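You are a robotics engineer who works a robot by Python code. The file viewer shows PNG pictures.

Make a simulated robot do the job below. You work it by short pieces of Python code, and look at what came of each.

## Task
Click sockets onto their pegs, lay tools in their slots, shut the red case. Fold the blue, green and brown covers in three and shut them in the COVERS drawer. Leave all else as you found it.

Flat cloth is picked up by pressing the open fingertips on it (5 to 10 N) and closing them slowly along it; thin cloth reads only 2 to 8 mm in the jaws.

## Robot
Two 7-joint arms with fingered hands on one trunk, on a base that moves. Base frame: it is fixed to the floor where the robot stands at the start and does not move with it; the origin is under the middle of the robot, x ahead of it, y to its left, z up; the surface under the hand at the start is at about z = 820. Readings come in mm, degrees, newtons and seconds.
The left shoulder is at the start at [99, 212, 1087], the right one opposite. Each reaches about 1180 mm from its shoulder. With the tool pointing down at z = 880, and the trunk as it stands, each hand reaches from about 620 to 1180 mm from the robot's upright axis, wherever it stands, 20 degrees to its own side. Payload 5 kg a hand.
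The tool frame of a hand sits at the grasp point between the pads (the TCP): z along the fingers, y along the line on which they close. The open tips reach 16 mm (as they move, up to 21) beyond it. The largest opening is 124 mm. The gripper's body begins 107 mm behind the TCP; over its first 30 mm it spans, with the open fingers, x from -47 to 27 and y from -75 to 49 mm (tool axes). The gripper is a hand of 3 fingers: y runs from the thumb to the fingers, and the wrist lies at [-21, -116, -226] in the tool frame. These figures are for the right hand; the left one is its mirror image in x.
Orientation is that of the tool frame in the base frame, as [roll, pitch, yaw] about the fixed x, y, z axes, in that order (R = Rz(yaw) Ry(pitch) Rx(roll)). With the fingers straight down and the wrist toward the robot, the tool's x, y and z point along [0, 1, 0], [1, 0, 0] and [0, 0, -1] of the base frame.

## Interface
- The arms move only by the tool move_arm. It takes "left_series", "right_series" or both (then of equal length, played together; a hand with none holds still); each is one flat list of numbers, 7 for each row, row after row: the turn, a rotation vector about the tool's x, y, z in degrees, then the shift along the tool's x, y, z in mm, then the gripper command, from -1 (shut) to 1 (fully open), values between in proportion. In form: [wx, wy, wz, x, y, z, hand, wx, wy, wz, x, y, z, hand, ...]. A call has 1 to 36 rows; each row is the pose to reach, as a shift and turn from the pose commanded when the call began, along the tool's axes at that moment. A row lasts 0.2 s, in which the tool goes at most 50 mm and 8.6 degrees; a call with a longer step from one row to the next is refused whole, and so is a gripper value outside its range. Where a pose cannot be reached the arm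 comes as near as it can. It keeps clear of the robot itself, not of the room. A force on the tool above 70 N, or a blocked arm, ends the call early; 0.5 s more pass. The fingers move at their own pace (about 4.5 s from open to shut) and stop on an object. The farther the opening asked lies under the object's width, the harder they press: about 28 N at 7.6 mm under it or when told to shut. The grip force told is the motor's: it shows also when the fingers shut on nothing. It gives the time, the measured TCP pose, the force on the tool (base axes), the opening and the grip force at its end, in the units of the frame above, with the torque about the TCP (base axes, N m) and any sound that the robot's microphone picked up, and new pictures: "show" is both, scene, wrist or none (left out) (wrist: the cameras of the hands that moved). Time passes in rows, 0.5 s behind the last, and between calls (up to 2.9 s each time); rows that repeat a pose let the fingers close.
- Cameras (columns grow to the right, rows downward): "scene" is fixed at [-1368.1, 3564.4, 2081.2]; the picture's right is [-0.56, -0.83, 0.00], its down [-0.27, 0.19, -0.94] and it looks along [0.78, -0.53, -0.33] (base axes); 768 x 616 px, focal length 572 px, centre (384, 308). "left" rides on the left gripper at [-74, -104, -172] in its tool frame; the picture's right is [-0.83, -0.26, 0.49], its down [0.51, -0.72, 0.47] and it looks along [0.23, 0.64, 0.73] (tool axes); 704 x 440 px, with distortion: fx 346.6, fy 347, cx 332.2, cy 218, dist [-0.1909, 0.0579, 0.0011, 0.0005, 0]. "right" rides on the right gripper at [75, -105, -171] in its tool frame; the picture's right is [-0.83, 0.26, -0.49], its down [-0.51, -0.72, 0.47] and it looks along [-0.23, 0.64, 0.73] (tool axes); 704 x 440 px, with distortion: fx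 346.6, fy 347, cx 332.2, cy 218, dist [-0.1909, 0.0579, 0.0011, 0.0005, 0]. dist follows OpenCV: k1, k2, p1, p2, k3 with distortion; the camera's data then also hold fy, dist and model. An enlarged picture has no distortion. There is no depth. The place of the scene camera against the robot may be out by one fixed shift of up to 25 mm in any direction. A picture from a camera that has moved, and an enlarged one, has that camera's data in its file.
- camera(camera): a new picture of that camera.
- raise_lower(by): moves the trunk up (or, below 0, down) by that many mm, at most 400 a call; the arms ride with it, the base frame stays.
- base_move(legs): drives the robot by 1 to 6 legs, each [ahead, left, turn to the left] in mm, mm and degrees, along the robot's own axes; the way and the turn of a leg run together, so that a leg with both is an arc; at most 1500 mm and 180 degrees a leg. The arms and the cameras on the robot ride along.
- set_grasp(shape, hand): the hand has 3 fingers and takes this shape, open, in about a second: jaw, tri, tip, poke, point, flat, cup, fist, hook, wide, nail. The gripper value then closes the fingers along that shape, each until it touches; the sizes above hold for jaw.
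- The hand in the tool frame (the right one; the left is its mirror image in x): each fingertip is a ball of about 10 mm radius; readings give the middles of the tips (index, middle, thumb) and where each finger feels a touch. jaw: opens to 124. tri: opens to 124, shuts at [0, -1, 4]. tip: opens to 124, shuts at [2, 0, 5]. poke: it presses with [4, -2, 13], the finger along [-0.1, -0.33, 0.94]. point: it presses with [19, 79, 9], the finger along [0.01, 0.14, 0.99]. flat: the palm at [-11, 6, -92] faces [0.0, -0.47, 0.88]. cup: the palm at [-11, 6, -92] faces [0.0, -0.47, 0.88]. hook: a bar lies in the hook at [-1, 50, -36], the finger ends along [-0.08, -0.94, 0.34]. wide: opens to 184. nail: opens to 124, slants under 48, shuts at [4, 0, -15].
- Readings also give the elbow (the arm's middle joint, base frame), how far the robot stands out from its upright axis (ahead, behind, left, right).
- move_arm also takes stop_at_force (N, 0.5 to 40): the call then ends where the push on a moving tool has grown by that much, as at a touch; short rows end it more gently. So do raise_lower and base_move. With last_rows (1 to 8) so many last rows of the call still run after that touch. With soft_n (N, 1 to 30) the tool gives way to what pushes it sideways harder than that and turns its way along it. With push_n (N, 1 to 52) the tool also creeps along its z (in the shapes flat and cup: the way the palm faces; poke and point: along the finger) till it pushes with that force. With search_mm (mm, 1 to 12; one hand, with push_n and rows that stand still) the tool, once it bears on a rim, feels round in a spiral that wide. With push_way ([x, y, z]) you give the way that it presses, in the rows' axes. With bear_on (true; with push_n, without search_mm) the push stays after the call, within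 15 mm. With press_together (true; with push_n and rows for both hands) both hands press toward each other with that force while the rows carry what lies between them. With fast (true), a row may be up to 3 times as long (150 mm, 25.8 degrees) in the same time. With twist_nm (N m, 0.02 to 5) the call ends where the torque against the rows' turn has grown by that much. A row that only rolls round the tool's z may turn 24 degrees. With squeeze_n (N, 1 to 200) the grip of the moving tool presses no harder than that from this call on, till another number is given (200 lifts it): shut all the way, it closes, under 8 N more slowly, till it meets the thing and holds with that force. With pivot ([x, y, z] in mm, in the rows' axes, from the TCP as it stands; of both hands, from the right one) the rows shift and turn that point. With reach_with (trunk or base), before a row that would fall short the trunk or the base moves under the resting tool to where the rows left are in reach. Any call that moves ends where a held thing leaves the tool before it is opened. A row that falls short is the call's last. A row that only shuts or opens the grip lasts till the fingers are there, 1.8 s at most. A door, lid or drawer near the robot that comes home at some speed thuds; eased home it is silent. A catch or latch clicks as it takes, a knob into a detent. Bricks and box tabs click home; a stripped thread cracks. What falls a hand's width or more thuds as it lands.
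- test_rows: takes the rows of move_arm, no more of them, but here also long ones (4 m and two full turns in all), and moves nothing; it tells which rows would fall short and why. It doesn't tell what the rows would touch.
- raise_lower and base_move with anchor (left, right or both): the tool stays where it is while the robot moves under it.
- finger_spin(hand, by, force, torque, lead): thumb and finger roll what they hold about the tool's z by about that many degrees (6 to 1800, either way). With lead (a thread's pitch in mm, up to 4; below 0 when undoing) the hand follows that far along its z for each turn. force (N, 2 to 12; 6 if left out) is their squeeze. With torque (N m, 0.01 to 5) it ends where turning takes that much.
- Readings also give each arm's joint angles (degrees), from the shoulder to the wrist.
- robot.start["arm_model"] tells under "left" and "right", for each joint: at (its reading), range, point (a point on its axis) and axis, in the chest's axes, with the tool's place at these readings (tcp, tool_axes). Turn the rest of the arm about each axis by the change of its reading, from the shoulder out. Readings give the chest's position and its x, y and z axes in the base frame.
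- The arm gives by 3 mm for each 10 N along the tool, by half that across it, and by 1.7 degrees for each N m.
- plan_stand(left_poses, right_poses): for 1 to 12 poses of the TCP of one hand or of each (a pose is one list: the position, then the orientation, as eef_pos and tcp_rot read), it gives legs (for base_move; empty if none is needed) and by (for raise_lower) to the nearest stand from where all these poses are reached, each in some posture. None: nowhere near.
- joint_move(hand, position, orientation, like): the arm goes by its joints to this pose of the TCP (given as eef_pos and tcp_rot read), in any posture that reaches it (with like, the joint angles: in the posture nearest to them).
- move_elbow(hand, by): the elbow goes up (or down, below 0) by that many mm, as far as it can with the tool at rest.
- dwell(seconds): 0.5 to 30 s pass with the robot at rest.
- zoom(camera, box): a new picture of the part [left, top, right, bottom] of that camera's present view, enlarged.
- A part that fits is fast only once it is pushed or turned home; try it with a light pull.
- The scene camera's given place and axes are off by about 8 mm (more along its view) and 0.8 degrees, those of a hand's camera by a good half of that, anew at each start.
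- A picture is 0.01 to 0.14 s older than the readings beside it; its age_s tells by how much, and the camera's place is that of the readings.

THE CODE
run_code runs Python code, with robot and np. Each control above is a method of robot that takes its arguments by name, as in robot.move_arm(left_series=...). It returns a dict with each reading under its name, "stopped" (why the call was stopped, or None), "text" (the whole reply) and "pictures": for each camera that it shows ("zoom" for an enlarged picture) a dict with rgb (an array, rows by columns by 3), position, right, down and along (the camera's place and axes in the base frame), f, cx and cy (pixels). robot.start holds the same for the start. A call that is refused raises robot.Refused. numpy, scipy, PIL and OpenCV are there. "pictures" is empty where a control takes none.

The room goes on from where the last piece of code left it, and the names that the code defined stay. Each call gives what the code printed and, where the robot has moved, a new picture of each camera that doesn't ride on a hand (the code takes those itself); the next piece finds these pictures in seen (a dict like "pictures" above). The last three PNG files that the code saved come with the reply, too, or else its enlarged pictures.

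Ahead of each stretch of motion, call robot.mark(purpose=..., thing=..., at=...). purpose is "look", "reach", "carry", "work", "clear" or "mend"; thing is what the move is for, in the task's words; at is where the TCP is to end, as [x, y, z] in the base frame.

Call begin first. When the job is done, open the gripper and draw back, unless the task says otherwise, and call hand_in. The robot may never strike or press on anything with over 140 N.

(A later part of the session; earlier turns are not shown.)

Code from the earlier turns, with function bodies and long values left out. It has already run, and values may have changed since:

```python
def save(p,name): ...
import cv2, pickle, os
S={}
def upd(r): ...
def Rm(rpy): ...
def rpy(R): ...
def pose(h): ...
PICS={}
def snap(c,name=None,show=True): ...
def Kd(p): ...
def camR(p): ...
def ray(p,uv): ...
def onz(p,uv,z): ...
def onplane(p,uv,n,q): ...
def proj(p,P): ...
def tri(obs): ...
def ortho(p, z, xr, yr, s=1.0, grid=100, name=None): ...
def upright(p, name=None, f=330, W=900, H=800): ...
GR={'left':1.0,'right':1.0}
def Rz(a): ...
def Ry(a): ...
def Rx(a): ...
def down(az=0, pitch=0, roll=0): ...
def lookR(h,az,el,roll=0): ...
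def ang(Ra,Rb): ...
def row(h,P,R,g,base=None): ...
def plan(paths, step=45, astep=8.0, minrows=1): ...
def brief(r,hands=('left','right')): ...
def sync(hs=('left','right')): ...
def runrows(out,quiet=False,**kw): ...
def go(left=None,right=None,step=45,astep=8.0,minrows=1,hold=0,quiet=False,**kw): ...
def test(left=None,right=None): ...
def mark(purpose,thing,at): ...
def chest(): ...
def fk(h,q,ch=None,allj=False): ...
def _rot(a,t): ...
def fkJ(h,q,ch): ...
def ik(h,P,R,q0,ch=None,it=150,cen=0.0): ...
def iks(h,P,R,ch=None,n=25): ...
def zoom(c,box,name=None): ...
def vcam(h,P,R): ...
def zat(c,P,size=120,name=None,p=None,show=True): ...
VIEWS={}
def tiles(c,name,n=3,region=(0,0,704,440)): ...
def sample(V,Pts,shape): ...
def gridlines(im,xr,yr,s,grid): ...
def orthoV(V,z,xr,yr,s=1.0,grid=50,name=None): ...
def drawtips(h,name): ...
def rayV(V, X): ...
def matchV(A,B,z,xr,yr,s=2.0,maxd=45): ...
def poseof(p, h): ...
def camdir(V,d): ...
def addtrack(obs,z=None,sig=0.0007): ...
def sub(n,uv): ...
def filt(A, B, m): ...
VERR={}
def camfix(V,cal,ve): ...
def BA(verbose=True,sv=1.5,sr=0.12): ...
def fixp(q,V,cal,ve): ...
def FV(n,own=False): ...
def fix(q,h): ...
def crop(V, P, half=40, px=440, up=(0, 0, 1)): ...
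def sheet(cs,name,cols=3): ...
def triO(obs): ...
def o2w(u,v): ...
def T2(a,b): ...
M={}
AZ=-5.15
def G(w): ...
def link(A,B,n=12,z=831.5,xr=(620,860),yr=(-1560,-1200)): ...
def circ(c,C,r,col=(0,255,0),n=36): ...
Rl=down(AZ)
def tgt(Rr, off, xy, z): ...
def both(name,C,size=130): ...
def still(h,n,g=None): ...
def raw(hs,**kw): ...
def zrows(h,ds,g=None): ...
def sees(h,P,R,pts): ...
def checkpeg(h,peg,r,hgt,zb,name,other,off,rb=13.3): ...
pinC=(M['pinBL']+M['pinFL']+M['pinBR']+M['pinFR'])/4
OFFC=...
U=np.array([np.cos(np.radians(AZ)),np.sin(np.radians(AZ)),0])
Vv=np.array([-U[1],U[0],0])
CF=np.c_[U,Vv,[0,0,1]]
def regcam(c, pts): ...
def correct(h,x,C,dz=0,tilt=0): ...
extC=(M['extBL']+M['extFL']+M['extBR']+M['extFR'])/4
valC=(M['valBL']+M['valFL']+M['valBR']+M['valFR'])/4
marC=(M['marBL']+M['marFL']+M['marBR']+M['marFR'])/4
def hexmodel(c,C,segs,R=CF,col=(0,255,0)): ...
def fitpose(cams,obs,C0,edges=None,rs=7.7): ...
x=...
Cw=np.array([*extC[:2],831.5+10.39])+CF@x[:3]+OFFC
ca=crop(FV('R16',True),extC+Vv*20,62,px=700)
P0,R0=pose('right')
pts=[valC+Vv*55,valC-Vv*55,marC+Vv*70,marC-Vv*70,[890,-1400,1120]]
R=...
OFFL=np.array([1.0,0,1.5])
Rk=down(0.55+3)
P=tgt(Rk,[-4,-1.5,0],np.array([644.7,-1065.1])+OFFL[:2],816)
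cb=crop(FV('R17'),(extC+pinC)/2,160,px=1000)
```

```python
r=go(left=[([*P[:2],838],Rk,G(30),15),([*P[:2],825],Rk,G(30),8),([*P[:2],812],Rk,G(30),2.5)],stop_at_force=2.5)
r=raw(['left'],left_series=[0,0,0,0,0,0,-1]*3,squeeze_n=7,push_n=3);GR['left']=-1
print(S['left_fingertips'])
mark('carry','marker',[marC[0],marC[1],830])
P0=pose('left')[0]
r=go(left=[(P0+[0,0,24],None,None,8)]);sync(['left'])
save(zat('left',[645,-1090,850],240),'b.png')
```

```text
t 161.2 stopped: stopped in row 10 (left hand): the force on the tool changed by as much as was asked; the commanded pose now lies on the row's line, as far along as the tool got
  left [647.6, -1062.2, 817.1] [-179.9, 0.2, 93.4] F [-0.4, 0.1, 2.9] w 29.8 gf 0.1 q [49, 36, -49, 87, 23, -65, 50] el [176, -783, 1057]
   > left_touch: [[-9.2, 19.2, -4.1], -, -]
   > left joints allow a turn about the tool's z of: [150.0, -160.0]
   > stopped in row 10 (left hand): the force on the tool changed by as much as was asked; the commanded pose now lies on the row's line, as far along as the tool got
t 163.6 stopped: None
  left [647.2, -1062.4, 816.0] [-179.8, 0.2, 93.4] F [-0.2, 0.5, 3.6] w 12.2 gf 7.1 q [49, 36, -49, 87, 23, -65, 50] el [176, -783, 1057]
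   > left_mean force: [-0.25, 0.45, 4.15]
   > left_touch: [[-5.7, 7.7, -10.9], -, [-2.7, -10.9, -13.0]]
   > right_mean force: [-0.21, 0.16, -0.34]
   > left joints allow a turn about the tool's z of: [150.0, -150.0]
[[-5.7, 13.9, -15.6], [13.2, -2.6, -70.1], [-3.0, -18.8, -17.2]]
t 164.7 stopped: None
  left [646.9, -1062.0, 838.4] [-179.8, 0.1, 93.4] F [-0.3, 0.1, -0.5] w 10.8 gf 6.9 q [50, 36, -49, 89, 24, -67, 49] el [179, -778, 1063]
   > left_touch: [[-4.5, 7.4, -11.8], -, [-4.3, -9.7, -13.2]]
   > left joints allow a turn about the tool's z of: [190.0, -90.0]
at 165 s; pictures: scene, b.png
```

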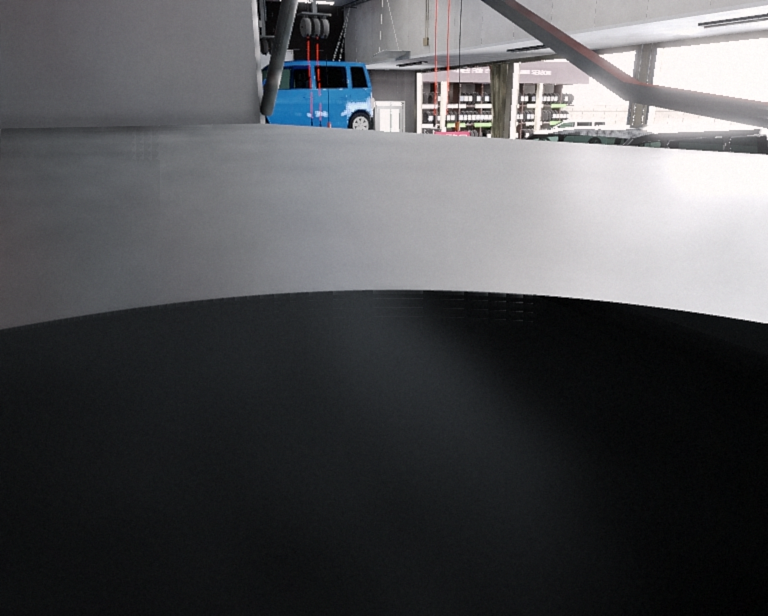

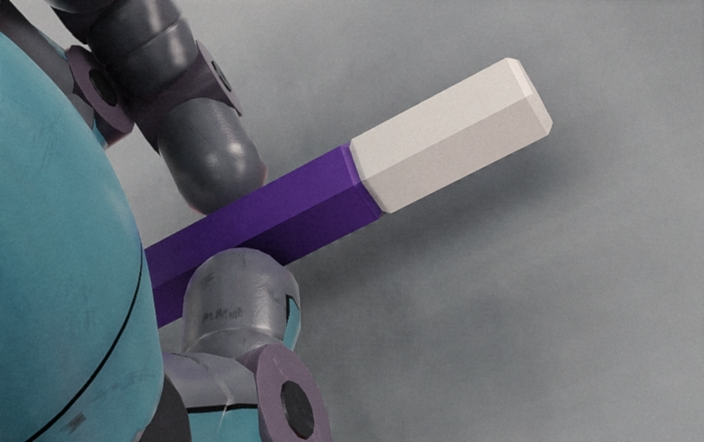

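```python
R=down(AZ+3,-16)
Cm=np.array([*marC[:2],831.5+7.8])+OFFL+[0,0,15]
P=Cm-R@[-3.7,-1.3,-13]
go(left=[([640,-1085,875],down(2,-2),None,18),([650,-1400,882],R,None,40),(P+[-2,6,22],R,None,25),(P,R,None,9)])
tiles('left','L18',3,(280,170,560,400));tiles('right','R18',2,(120,70,290,230));VERR['R18']=VERR['R17']
C=marC-Vv*50+[0,0,6]
ca=crop(FV('L18',True),C,35,px=700);cb=crop(FV('R18'),C,35,px=700);sheet([ca,cb],'a',2)
cc=crop(FV('R18'),marC+[0,0,15],85,px=800);save(cc,'b.png')
```

```text
t 168.8 stopped: None
  left [666.8, -1457.2, 842.6] [-164.1, 0.1, 87.8] F [0.4, -0.1, -0.1] w 10.8 gf 7.0 q [73, -4, -68, 44, 38, -71, 50] el [309, -1122, 1150]
   > left_touch: [[-4.4, 6.8, -12.1], -, [-3.0, -10.3, -13.5]]
   > left joints allow a turn about the tool's z of: [60.0, -30.0]
at 169 s; pictures: scene, a.png, b.png
```

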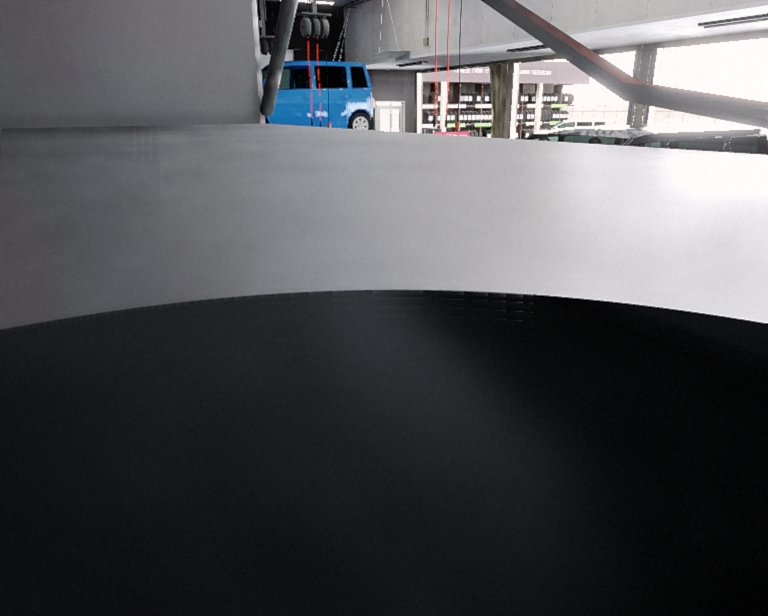

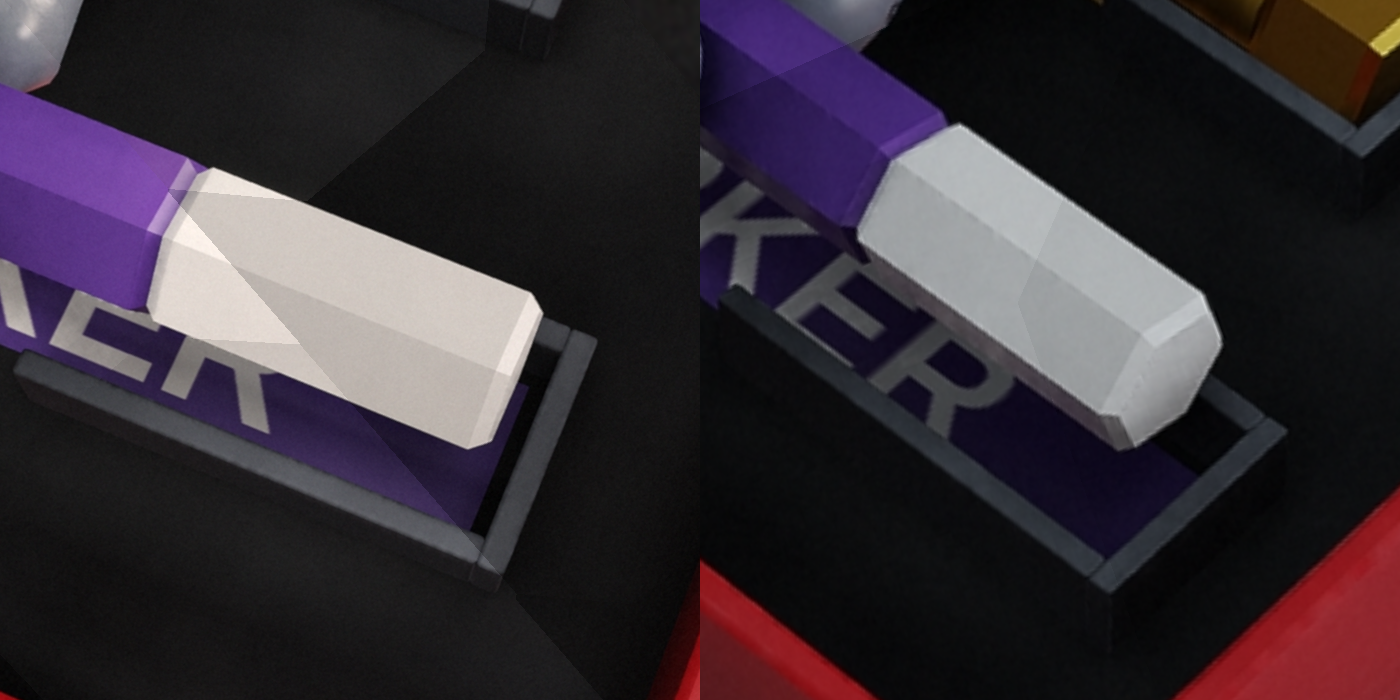

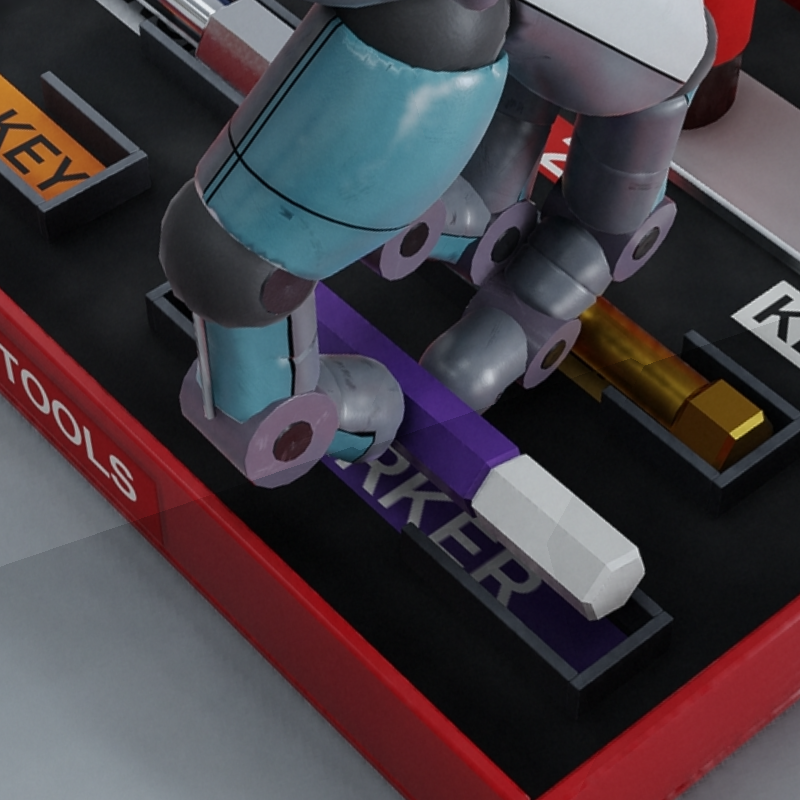

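```python
ra=regcam(ca,[(M['marBR'],(597,341)),(M['marFR'],(503,573))]);rb=regcam(cb,[(M['marBR'],(587,431)),(M['marFR'],(411,593))])
loc=[(4.5,-33.7,7.8),(4.5,-66,7.8),(-4.5,-66,7.8),(-4.5,-33.7,7.8),(-9,-66,0),(-9,-33.7,0)]
x=fitpose([ra,rb],[list(zip(loc,[(212,169),(531,293),(499,372),(180,246),(470,449),(157,322)])),list(zip(loc,[(260,125),(501,290),(444,336),(203,167),(403,412),(166,245)]))],np.array([*marC[:2],831.5+7.8]))
assert abs(x[0])<4 and abs(x[1])<5 and abs(x[3])<7 and 11<x[2]<19
Cw=np.array([*marC[:2],831.5+7.8])+CF@x[:3]+OFFL
P,R=correct('left',x,Cw,-1,0.7)
r=go(left=[(P,R,None,3),(P+[0,0,-(x[2]-1)+2.5],R,None,2.5)],astep=3,stop_at_force=2)
tiles('left','L19',2,(300,200,520,400));tiles('right','R19',2,(120,70,290,230));VERR['R19']=VERR['R17']
ca2=crop(FV('L19',True),marC-Vv*30,55,px=700);cb2=crop(FV('R19'),marC,75,px=700)
ca2['position']=ca2['position']+ra['position']-ca['position'];cb2['position']=cb2['position']+rb['position']-cb['position']
for c in(ca2,cb2): hexmodel(c,[*marC[:2],831.5+7.8+2.5],[(-66,-33.7,9),(66,66,9)])
sheet([ca2,cb2],'a',2)
```

```text
shift [0.5 0.2 0.6]
shift [ 1.2 -1.   0.3]
fwd,left,up [ 2.6  0.8 14.9] yaw,tilt(left up),roll [-0.6 -2.1  9.3] r 7.7 rms 0.16
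t 170.6 stopped: stopped in row 6 (left hand): the force on the tool changed by as much as was asked; the commanded pose now lies on the row's line, as far along as the tool got
  left [664.7, -1457.9, 833.3] [-164.5, -1.6, 88.5] F [0.3, 0.0, 0.0] w 10.6 gf 7.2 q [76, -4, -79, 43, 45, -69, 55] el [319, -1123, 1169]
   > left_touch: [[-4.4, 6.9, -12.0], -, [-3.8, -11.2, -13.1]]
   > left joints allow a turn about the tool's z of: [60.0, -30.0]
   > stopped in row 6 (left hand): the force on the tool changed by as much as was asked; the commanded pose now lies on the row's line, as far along as the tool got
at 171 s; pictures: scene, a.png
```

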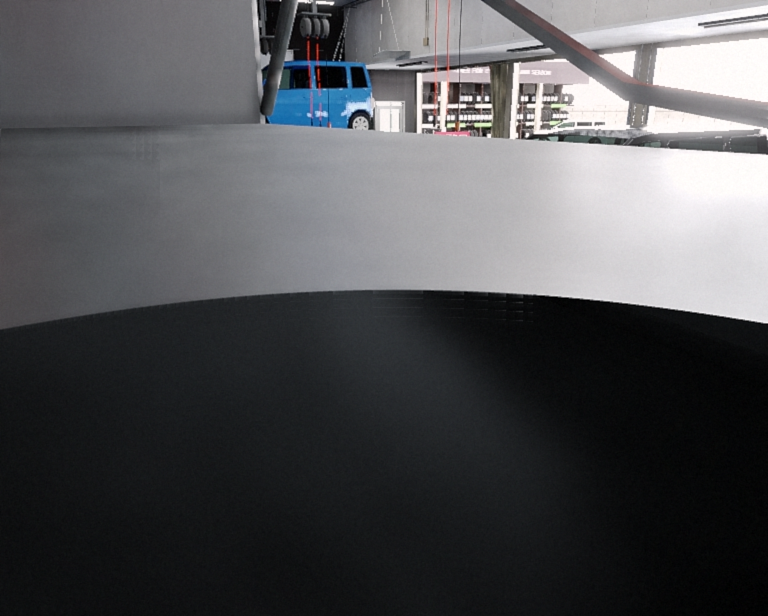

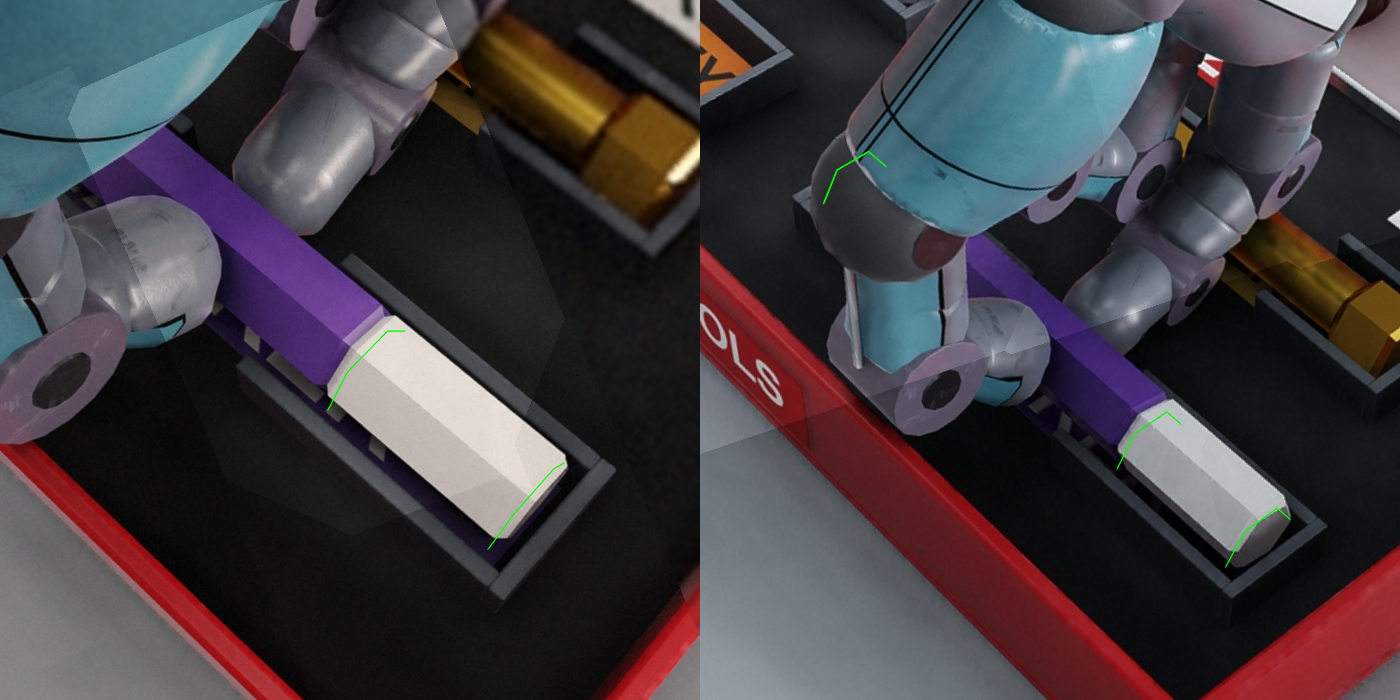

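```python
mark('clear','marker',[660,-1440,885])
r=raw(['left'],left_series=[0,0,0,0,0,-0.5,G(21)]);GR['left']=G(21)
P0,R0=pose('left')
go(left=[(P0+[1,0,20],None,G(22),10),(P0+[0,15,55],down(AZ,-10),G(26),20)])
tiles('right','R20',2,(120,70,290,230));VERR['R20']=VERR['R17']
cb2=crop(FV('R20'),marC,75,px=800);cb2['position']=cb2['position']+rb['position']-cb['position']
hexmodel(cb2,[*marC[:2],831.5+7.8],[(-66,-33.7,9),(66,66,9)]);save(cb2,'a.png')
```

```text
t 171.9 stopped: None
  left [663.4, -1457.5, 834.9] [-164.6, -1.6, 88.5] F [-2.6, 0.0, 1.5] w 19.8 gf 0.2 q [77, -4, -80, 44, 46, -68, 55] el [321, -1121, 1173]
   > left_touch: [[-5.4, 53.4, -25.2], -, -]
   > left joints allow a turn about the tool's z of: [60.0, -30.0]
t 173.4 stopped: None
  left [664.3, -1442.2, 888.5] [-169.9, 0.2, 84.9] F [0.1, 0.3, -0.3] w 26.2 gf 0.0 q [80, 4, -84, 59, 47, -68, 60] el [340, -1055, 1195]
   > left joints allow a turn about the tool's z of: [80.0, -60.0]
at 173 s; pictures: scene, a.png
```

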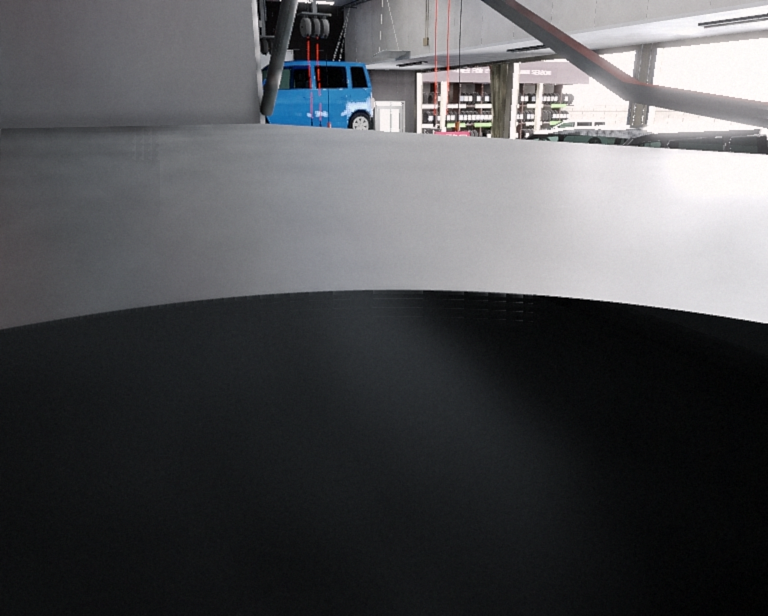

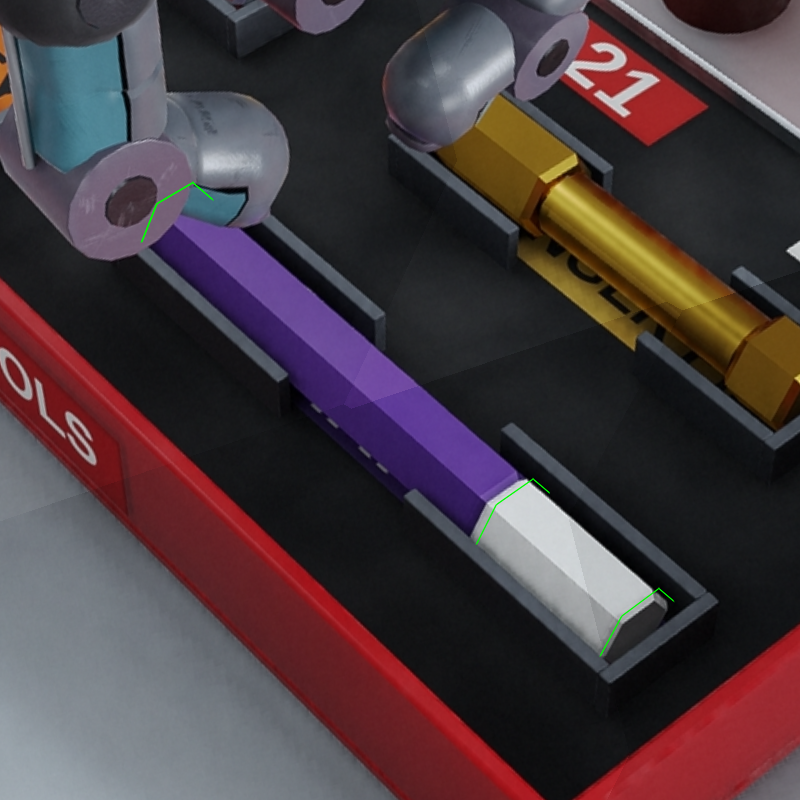

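```python
dv=np.array([np.cos(np.radians(21.07)),np.sin(np.radians(21.07))])
Rv=down(21.07-90+2.5)
gp=np.array([528.7,-1089.1])-6*dv
P=tgt(Rv,[-4,-1.5,0],gp+OFFL[:2],816)
mark('reach','valve key',P)
go(left=[([535,-1125,885],down(-58),G(33),42),([*P[:2],855],Rv,G(33),18)])
tiles('left','L21',3,(250,150,560,440))
orthoV(FV('L21',True),822+19,(465,595),(-1130,-1050),7,grid=10,name='b')
```

```text
t 176.3 stopped: None
  left [528.8, -1091.0, 855.2] [180.0, 0.1, 23.7] F [-0.3, -0.1, 0.0] w 34.0 gf 0.1 q [76, 53, -89, 95, 89, -38, -27] el [203, -682, 1224]
   > left joints allow a turn about the tool's z of: [160.0, -180.0]
at 176 s; pictures: scene, b.png
```

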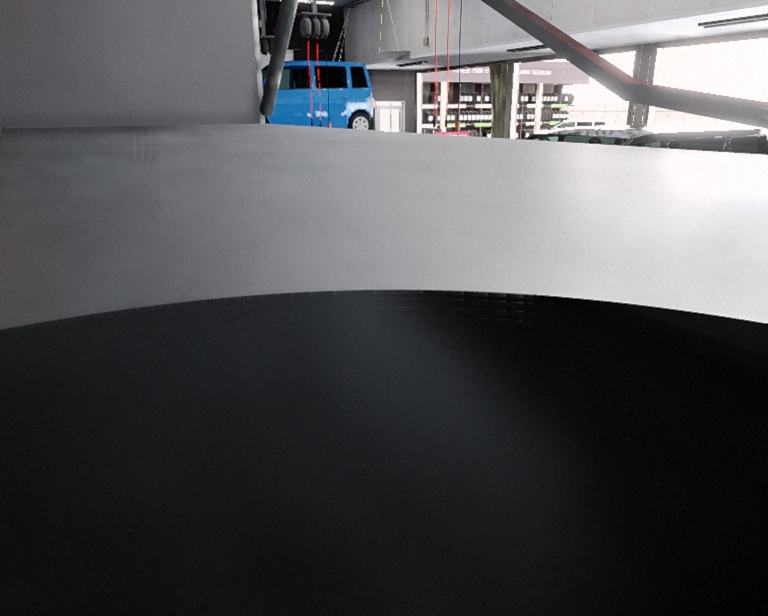

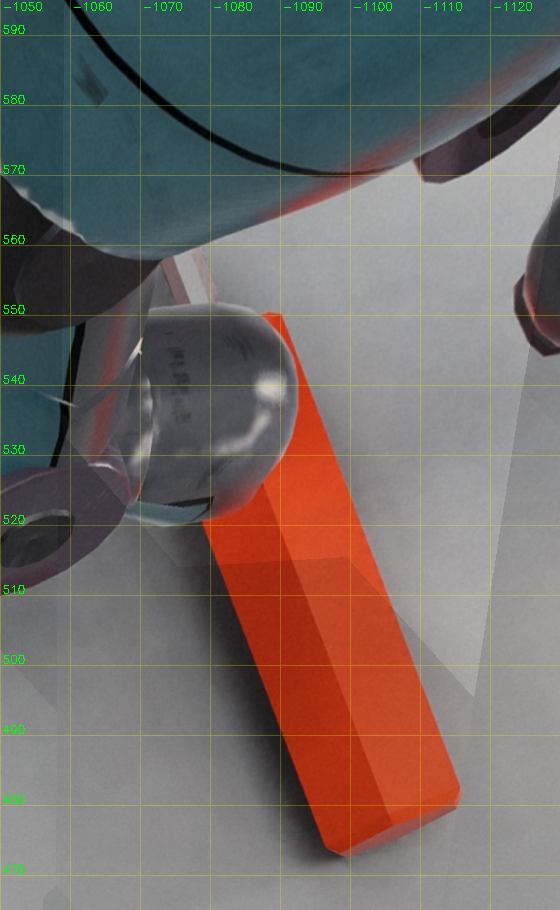

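```python
P=tgt(Rv,[-4,-1.5,0],gp+[0.3,-2.3],816)
r=go(left=[([*P[:2],838],Rv,G(33),15),([*P[:2],824],Rv,G(33),8),([*P[:2],811],Rv,G(33),2.5)],stop_at_force=2.5)
r=raw(['left'],left_series=[0,0,0,0,0,0,-1]*3,squeeze_n=8,push_n=3);GR['left']=-1
print(S['left_fingertips'])
mark('carry','valve key',[valC[0],valC[1],832])
P0=pose('left')[0]
r=go(left=[(P0+[0,0,24],None,None,8)]);sync(['left'])
assert not r['stopped'] and r['left_gripper_width']>6
R=down(AZ+2.5,-9)
Cm=np.array([*valC[:2],831.5+9.5])+[-0.5,0,1.5]+[0,0,16]
P=Cm-R@[2,-1.3,-14.5]
go(left=[([540,-1110,872],down(-52),None,18),([655,-1262,884],R,None,30),(P+[-3,4,20],R,None,22),(P,R,None,9)],astep=8.2)
tiles('left','L22',3,(280,170,560,400));tiles('right','R22',2,(70,0,220,130));VERR['R22']=VERR['R17']
C=valC-Vv*38+[0,0,6]
ca=crop(FV('L22',True),C,35,px=700);cb=crop(FV('R22'),C,35,px=700);sheet([ca,cb],'a',2)
cc=crop(FV('R22'),valC+[0,0,15],75,px=800);save(cc,'b.png')
```

```text
t 179.2 stopped: stopped in row 10 (left hand): the force on the tool changed by as much as was asked; the commanded pose now lies on the row's line, as far along as the tool got
  left [528.5, -1093.7, 817.1] [180.0, 0.1, 23.8] F [0.2, -0.2, 1.7] w 33.2 gf 0.0 q [72, 51, -88, 92, 88, -36, -29] el [205, -692, 1204]
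   > left_touch: [[-9.0, 21.2, -4.2], -, -]
   > left joints allow a turn about the tool's z of: [160.0, -180.0]
   > stopped in row 10 (left hand): the force on the tool changed by as much as was asked; the commanded pose now lies on the row's line, as far along as the tool got
t 181.4 stopped: None
  left [527.9, -1093.2, 815.9] [180.0, 0.1, 23.8] F [0.2, 0.3, 2.8] w 17.3 gf 8.2 q [72, 51, -88, 92, 88, -36, -29] el [204, -692, 1203]
   > left_mean force: [-0.04, 0.31, 2.33]
   > left_touch: [[-6.0, 8.6, -14.1], -, [-4.2, -12.8, -15.2]]
   > right_mean force: [-0.14, 0.29, -0.44]
   > left joints allow a turn about the tool's z of: [160.0, -180.0]
[[-6.4, 16.0, -14.4], [12.3, -4.4, -69.8], [-2.8, -21.1, -16.5]]
t 182.7 stopped: None
  left [528.3, -1093.4, 838.8] [180.0, 0.1, 23.8] F [0.0, -0.1, -0.7] w 16.7 gf 8.1 q [74, 52, -88, 94, 88, -38, -27] el [203, -687, 1212]
   > left_touch: [[-5.0, 8.6, -15.1], -, [-4.2, -13.3, -14.3]]
   > left joints allow a turn about the tool's z of: [160.0, -180.0]
t 186.3 stopped: None
  left [680.6, -1293.4, 843.0] [-170.9, 0.1, 87.0] F [0.3, 0.0, -0.1] w 16.7 gf 8.3 q [76, 18, -83, 68, 45, -64, 59] el [324, -936, 1171]
   > left_touch: [[-5.2, 9.1, -15.0], -, [-3.9, -12.7, -13.2]]
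   > left joints allow a turn about the tool's z of: [90.0, -80.0]
at 186 s; pictures: scene, a.png, b.png
```

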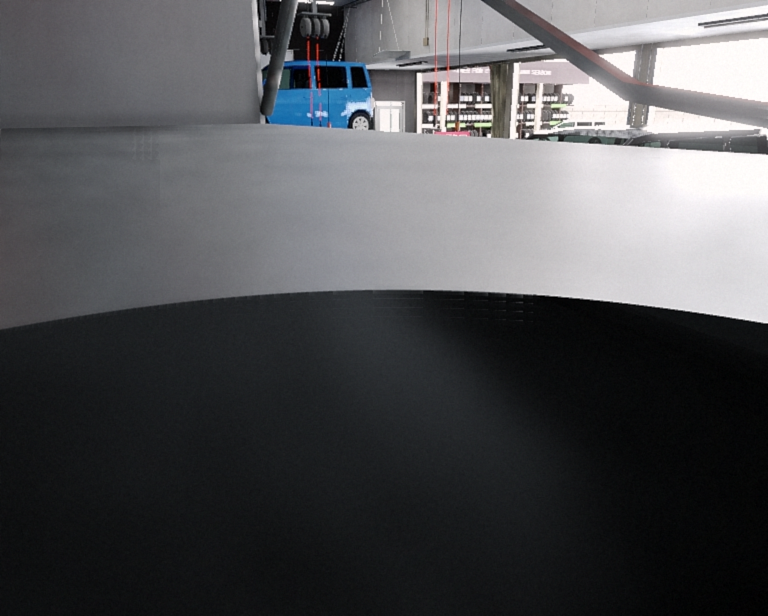

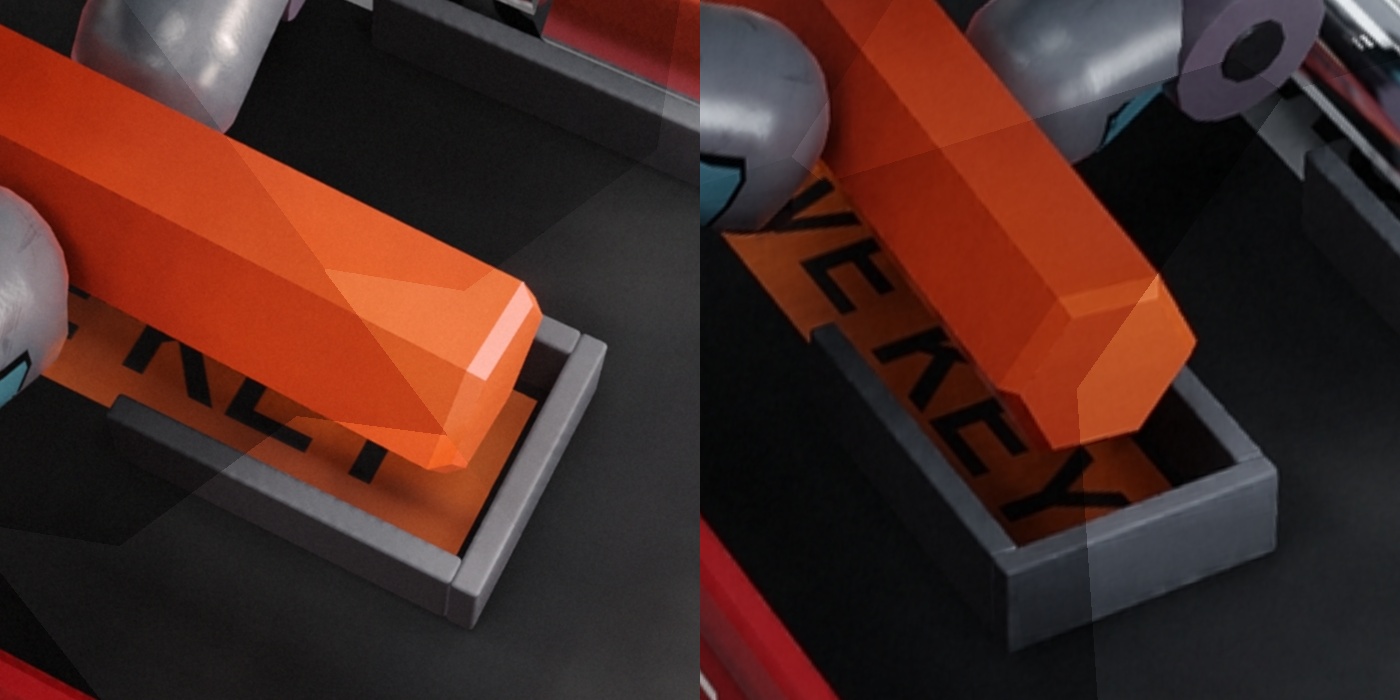

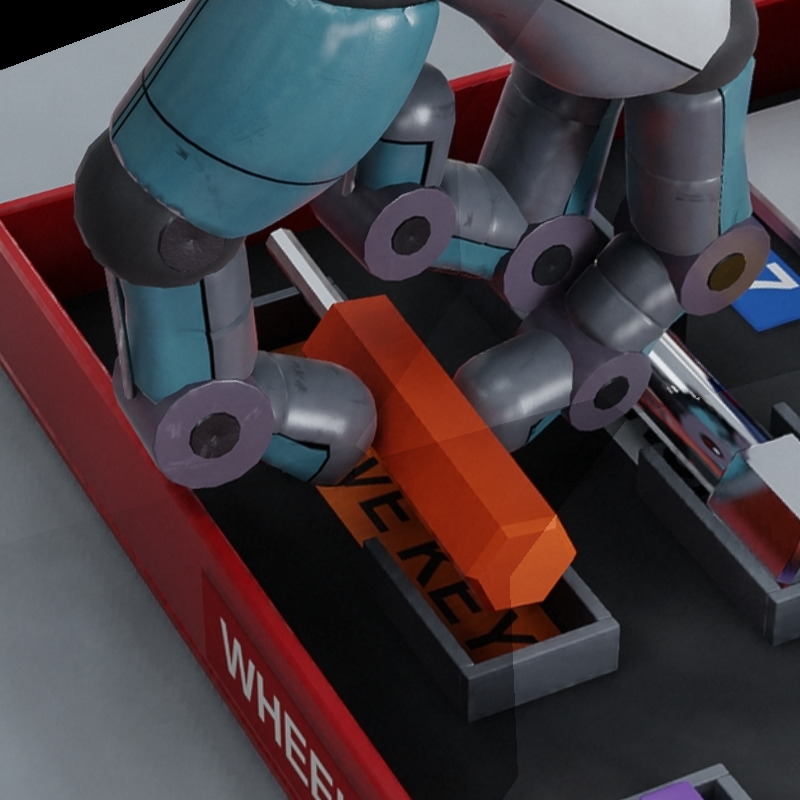

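```python
ra=regcam(ca,[(M['valBR'],(607,346)),(M['valFR'],(477,596))]);rb=regcam(cb,[(M['valBR'],(578,472)),(M['valFR'],(308,576))])
rc=dict(cc,position=rb['position'])
loc=[(5.5,-53.2,9.53),(-5.5,-53.2,9.53),(-11,-53.2,0)]
x=fitpose([ra,rb,rc],[list(zip(loc,[(523,282),(469,369),(428,470)])),list(zip(loc,[(458,274),(361,295),(298,391)])),[((5.5,19.1,9.53),(386,296)),((-5.5,19.1,9.53),(335,306)),((0,54.6,2.6),(281,230))]],np.array([*valC[:2],831.5+9.53]))
assert abs(x[0])<4 and abs(x[1])<5 and abs(x[3])<7 and 11<x[2]<20
Cw=np.array([*valC[:2],831.5+9.53])+CF@x[:3]+OFFL
P,R=correct('left',x,Cw,-1,0.7)
r=go(left=[(P,R,None,3),(P+[0,0,-(x[2]-1)+5.5],R,None,2.5)],astep=3,stop_at_force=2)
tiles('left','L23',2,(300,200,520,400));tiles('right','R23',2,(70,0,220,130));VERR['R23']=VERR['R17']
ca2=crop(FV('L23',True),valC-Vv*20,55,px=700);cb2=crop(FV('R23'),valC,65,px=700)
ca2['position']=ca2['position']+ra['position']-ca['position'];cb2['position']=cb2['position']+rb['position']-cb['position']
for c in(ca2,cb2): hexmodel(c,[*valC[:2],831.5+9.53+5.5],[(-53.2,19.1,11),(54.6,54.6,3)])
sheet([ca2,cb2],'a',2)
```

```text
shift [ 0.3  0.2 -0.3]
shift [ 1.3 -0.7 -0.1]
fwd,left,up [ 1.   0.6 16.2] yaw,tilt(left up),roll [-2.1  0.   7.4] r 7.7 rms 0.22
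t 187.8 stopped: stopped in row 5 (left hand): the force on the tool changed by as much as was asked; the commanded pose now lies on the row's line, as far along as the tool got
  left [679.7, -1294.2, 837.0] [-170.8, 0.0, 89.2] F [0.4, -0.2, 1.1] w 16.7 gf 8.0 q [76, 18, -83, 68, 44, -65, 61] el [322, -939, 1166]
   > left_touch: [[-5.8, 8.7, -15.0], -, [-3.9, -12.6, -14.3]]
   > left joints allow a turn about the tool's z of: [90.0, -80.0]
   > stopped in row 5 (left hand): the force on the tool changed by as much as was asked; the commanded pose now lies on the row's line, as far along as the tool got
at 188 s; pictures: scene, a.png
```

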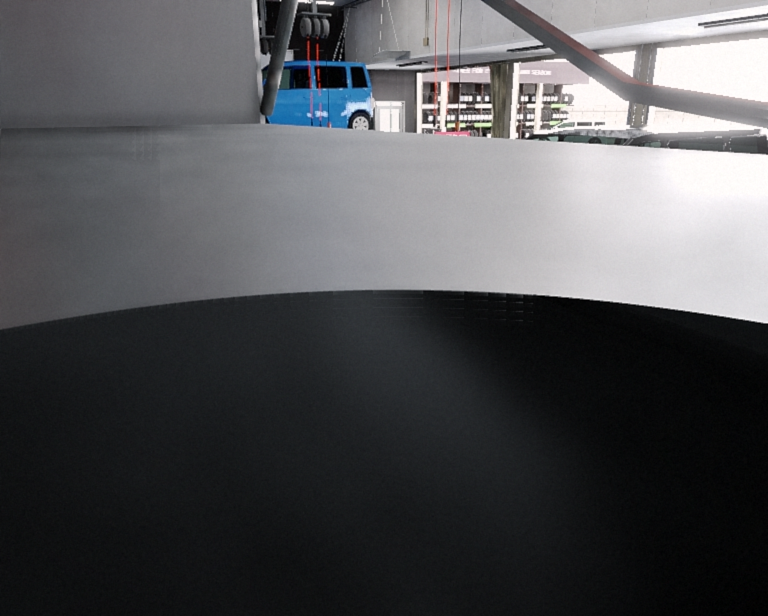

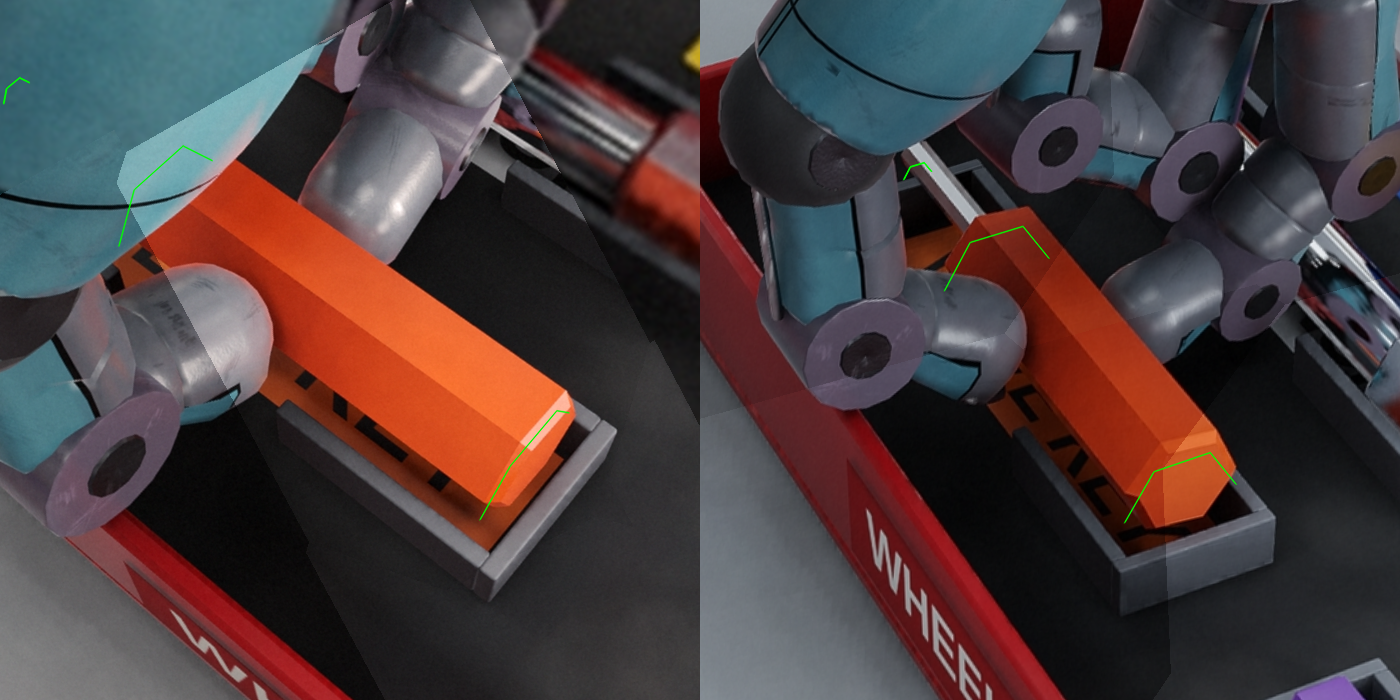

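```python
mark('clear','valve key',[600,-1080,1000])
r=raw(['left'],left_series=[0,0,0,0,0,-0.3,G(26)]);GR['left']=G(26)
P0,R0=pose('left')
go(left=[(P0+[0,0,20],None,G(27),10),(P0+[-8,25,60],down(AZ,-5),G(28),22),([590,-1080,1010],down(-20),G(45),35)])
tiles('right','R24',4,(0,0,440,330));VERR['R24']=VERR['R17']
cb2=crop(FV('R24'),(extC+pinC)/2-U*20,165,px=1100);cb2['position']=cb2['position']+rb['position']-cb['position']
hexmodel(cb2,[*valC[:2],831.5+9.53],[(-53.2,19.1,11),(54.6,54.6,3)]);hexmodel(cb2,[*marC[:2],831.5+7.8],[(-66,-33.7,9),(66,66,9)])
hexmodel(cb2,[*extC[:2],831.5+10.39],[(51,60.6,12),(-60.6,-36,12)]);hexmodel(cb2,[*pinC[:2],831.5+8.66],[(21.5,48.5,10),(-48.5,-37.5,10)]);save(cb2,'a.png')
tiles('left','L24',4,(200,0,704,330));save(VIEWS['L24']['p'],'b.png');save(VIEWS['R24']['p'],'c.png')
```

```text
t 189.0 stopped: None
  left [680.4, -1294.3, 838.3] [-170.6, 0.1, 89.2] F [3.2, 0.0, 3.7] w 27.7 gf 0.1 q [76, 18, -83, 67, 44, -65, 61] el [323, -940, 1167]
   > left_touch: [-, -, [-1.0, -46.2, -11.3]]
   > left joints allow a turn about the tool's z of: [90.0, -80.0]
t 191.9 stopped: None
  left [586.8, -1080.0, 1008.4] [179.9, -0.2, 70.2] F [-0.3, 0.2, 0.0] w 45.0 gf 0.0 q [80, 54, -79, 107, 52, -59, 43] el [209, -676, 1258]
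   > left joints allow a turn about the tool's z of: [200.0, -130.0]
at 192 s; pictures: scene, a.png, b.png, c.png
```

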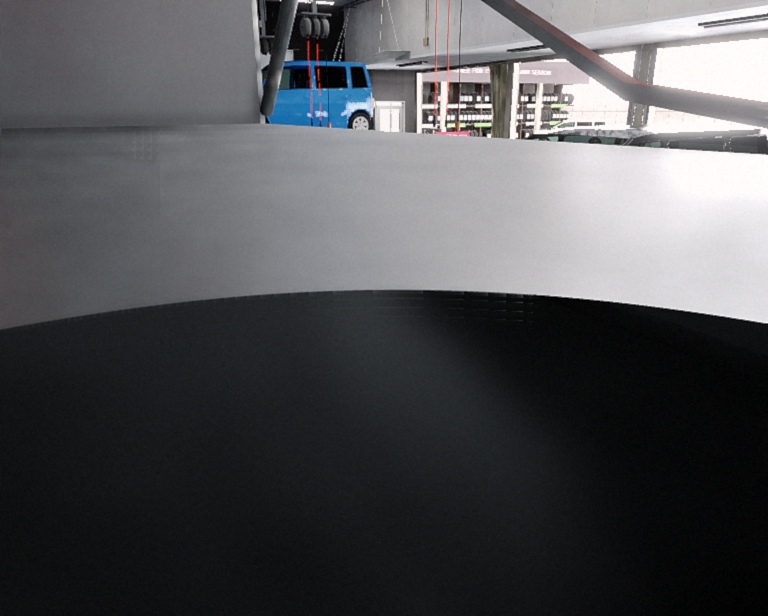

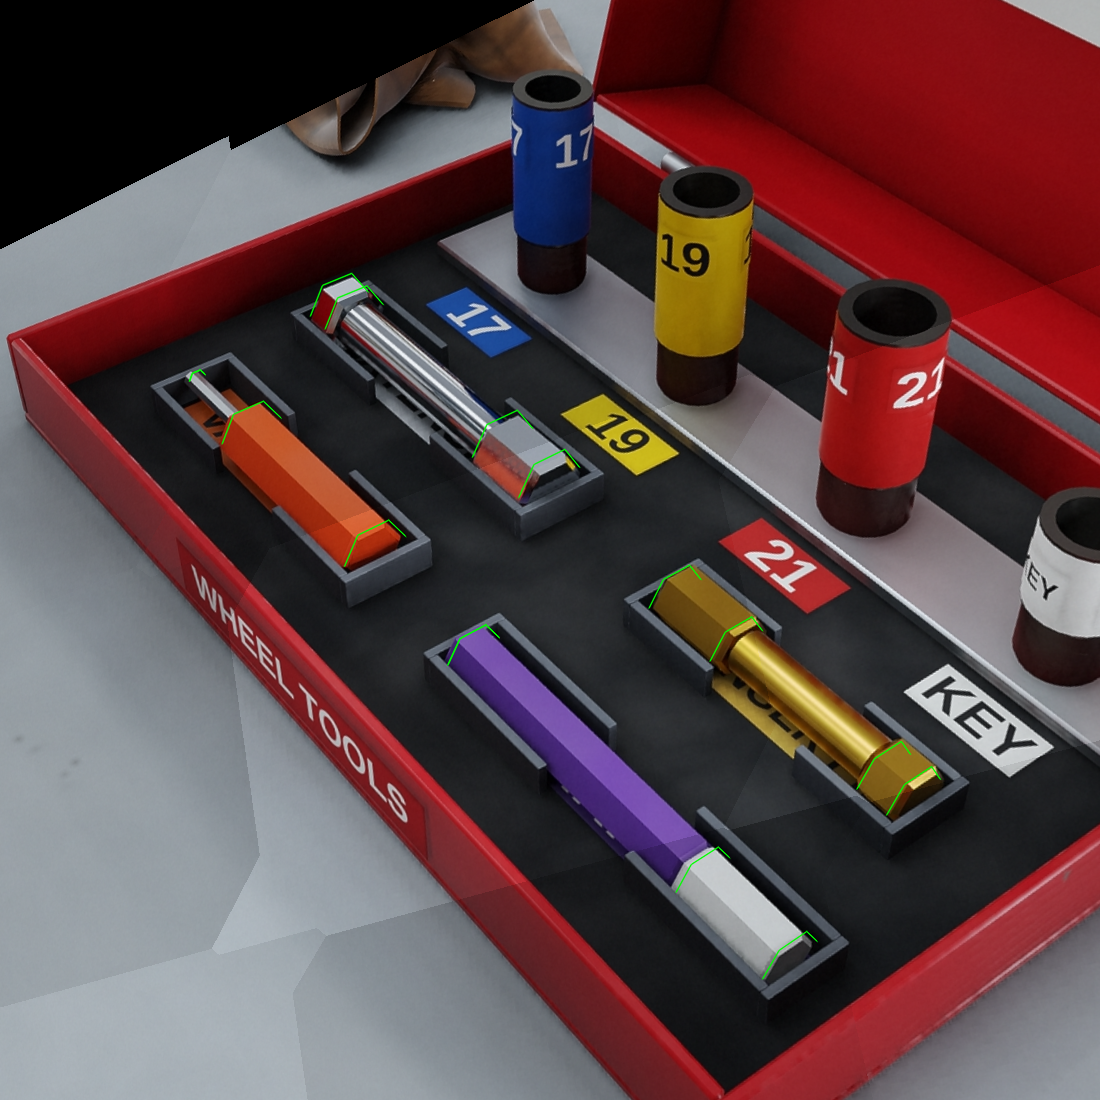

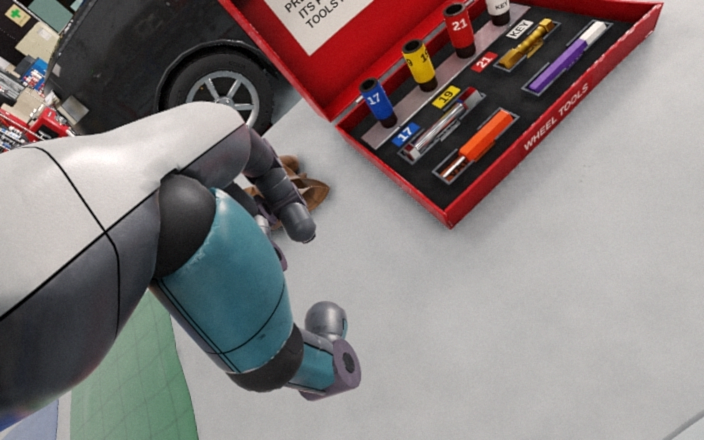

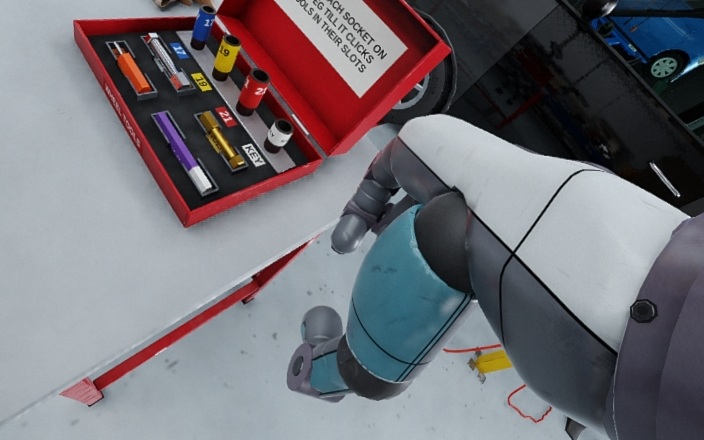

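```python
VIEWS['z1']=dict(p=PICS['r2'],T=[pickle.load(open('z1.pkl','rb'))],hand='right',pose=VIEWS['r2']['pose'])
C=[915,-1400,1020]
CL=[crop(n,C,260,px=640) for n in('L3','R24','r2','R4','L4','R9')]
sheet(CL,'a',3)
```

```text
at 192 s; pictures: a.png
```

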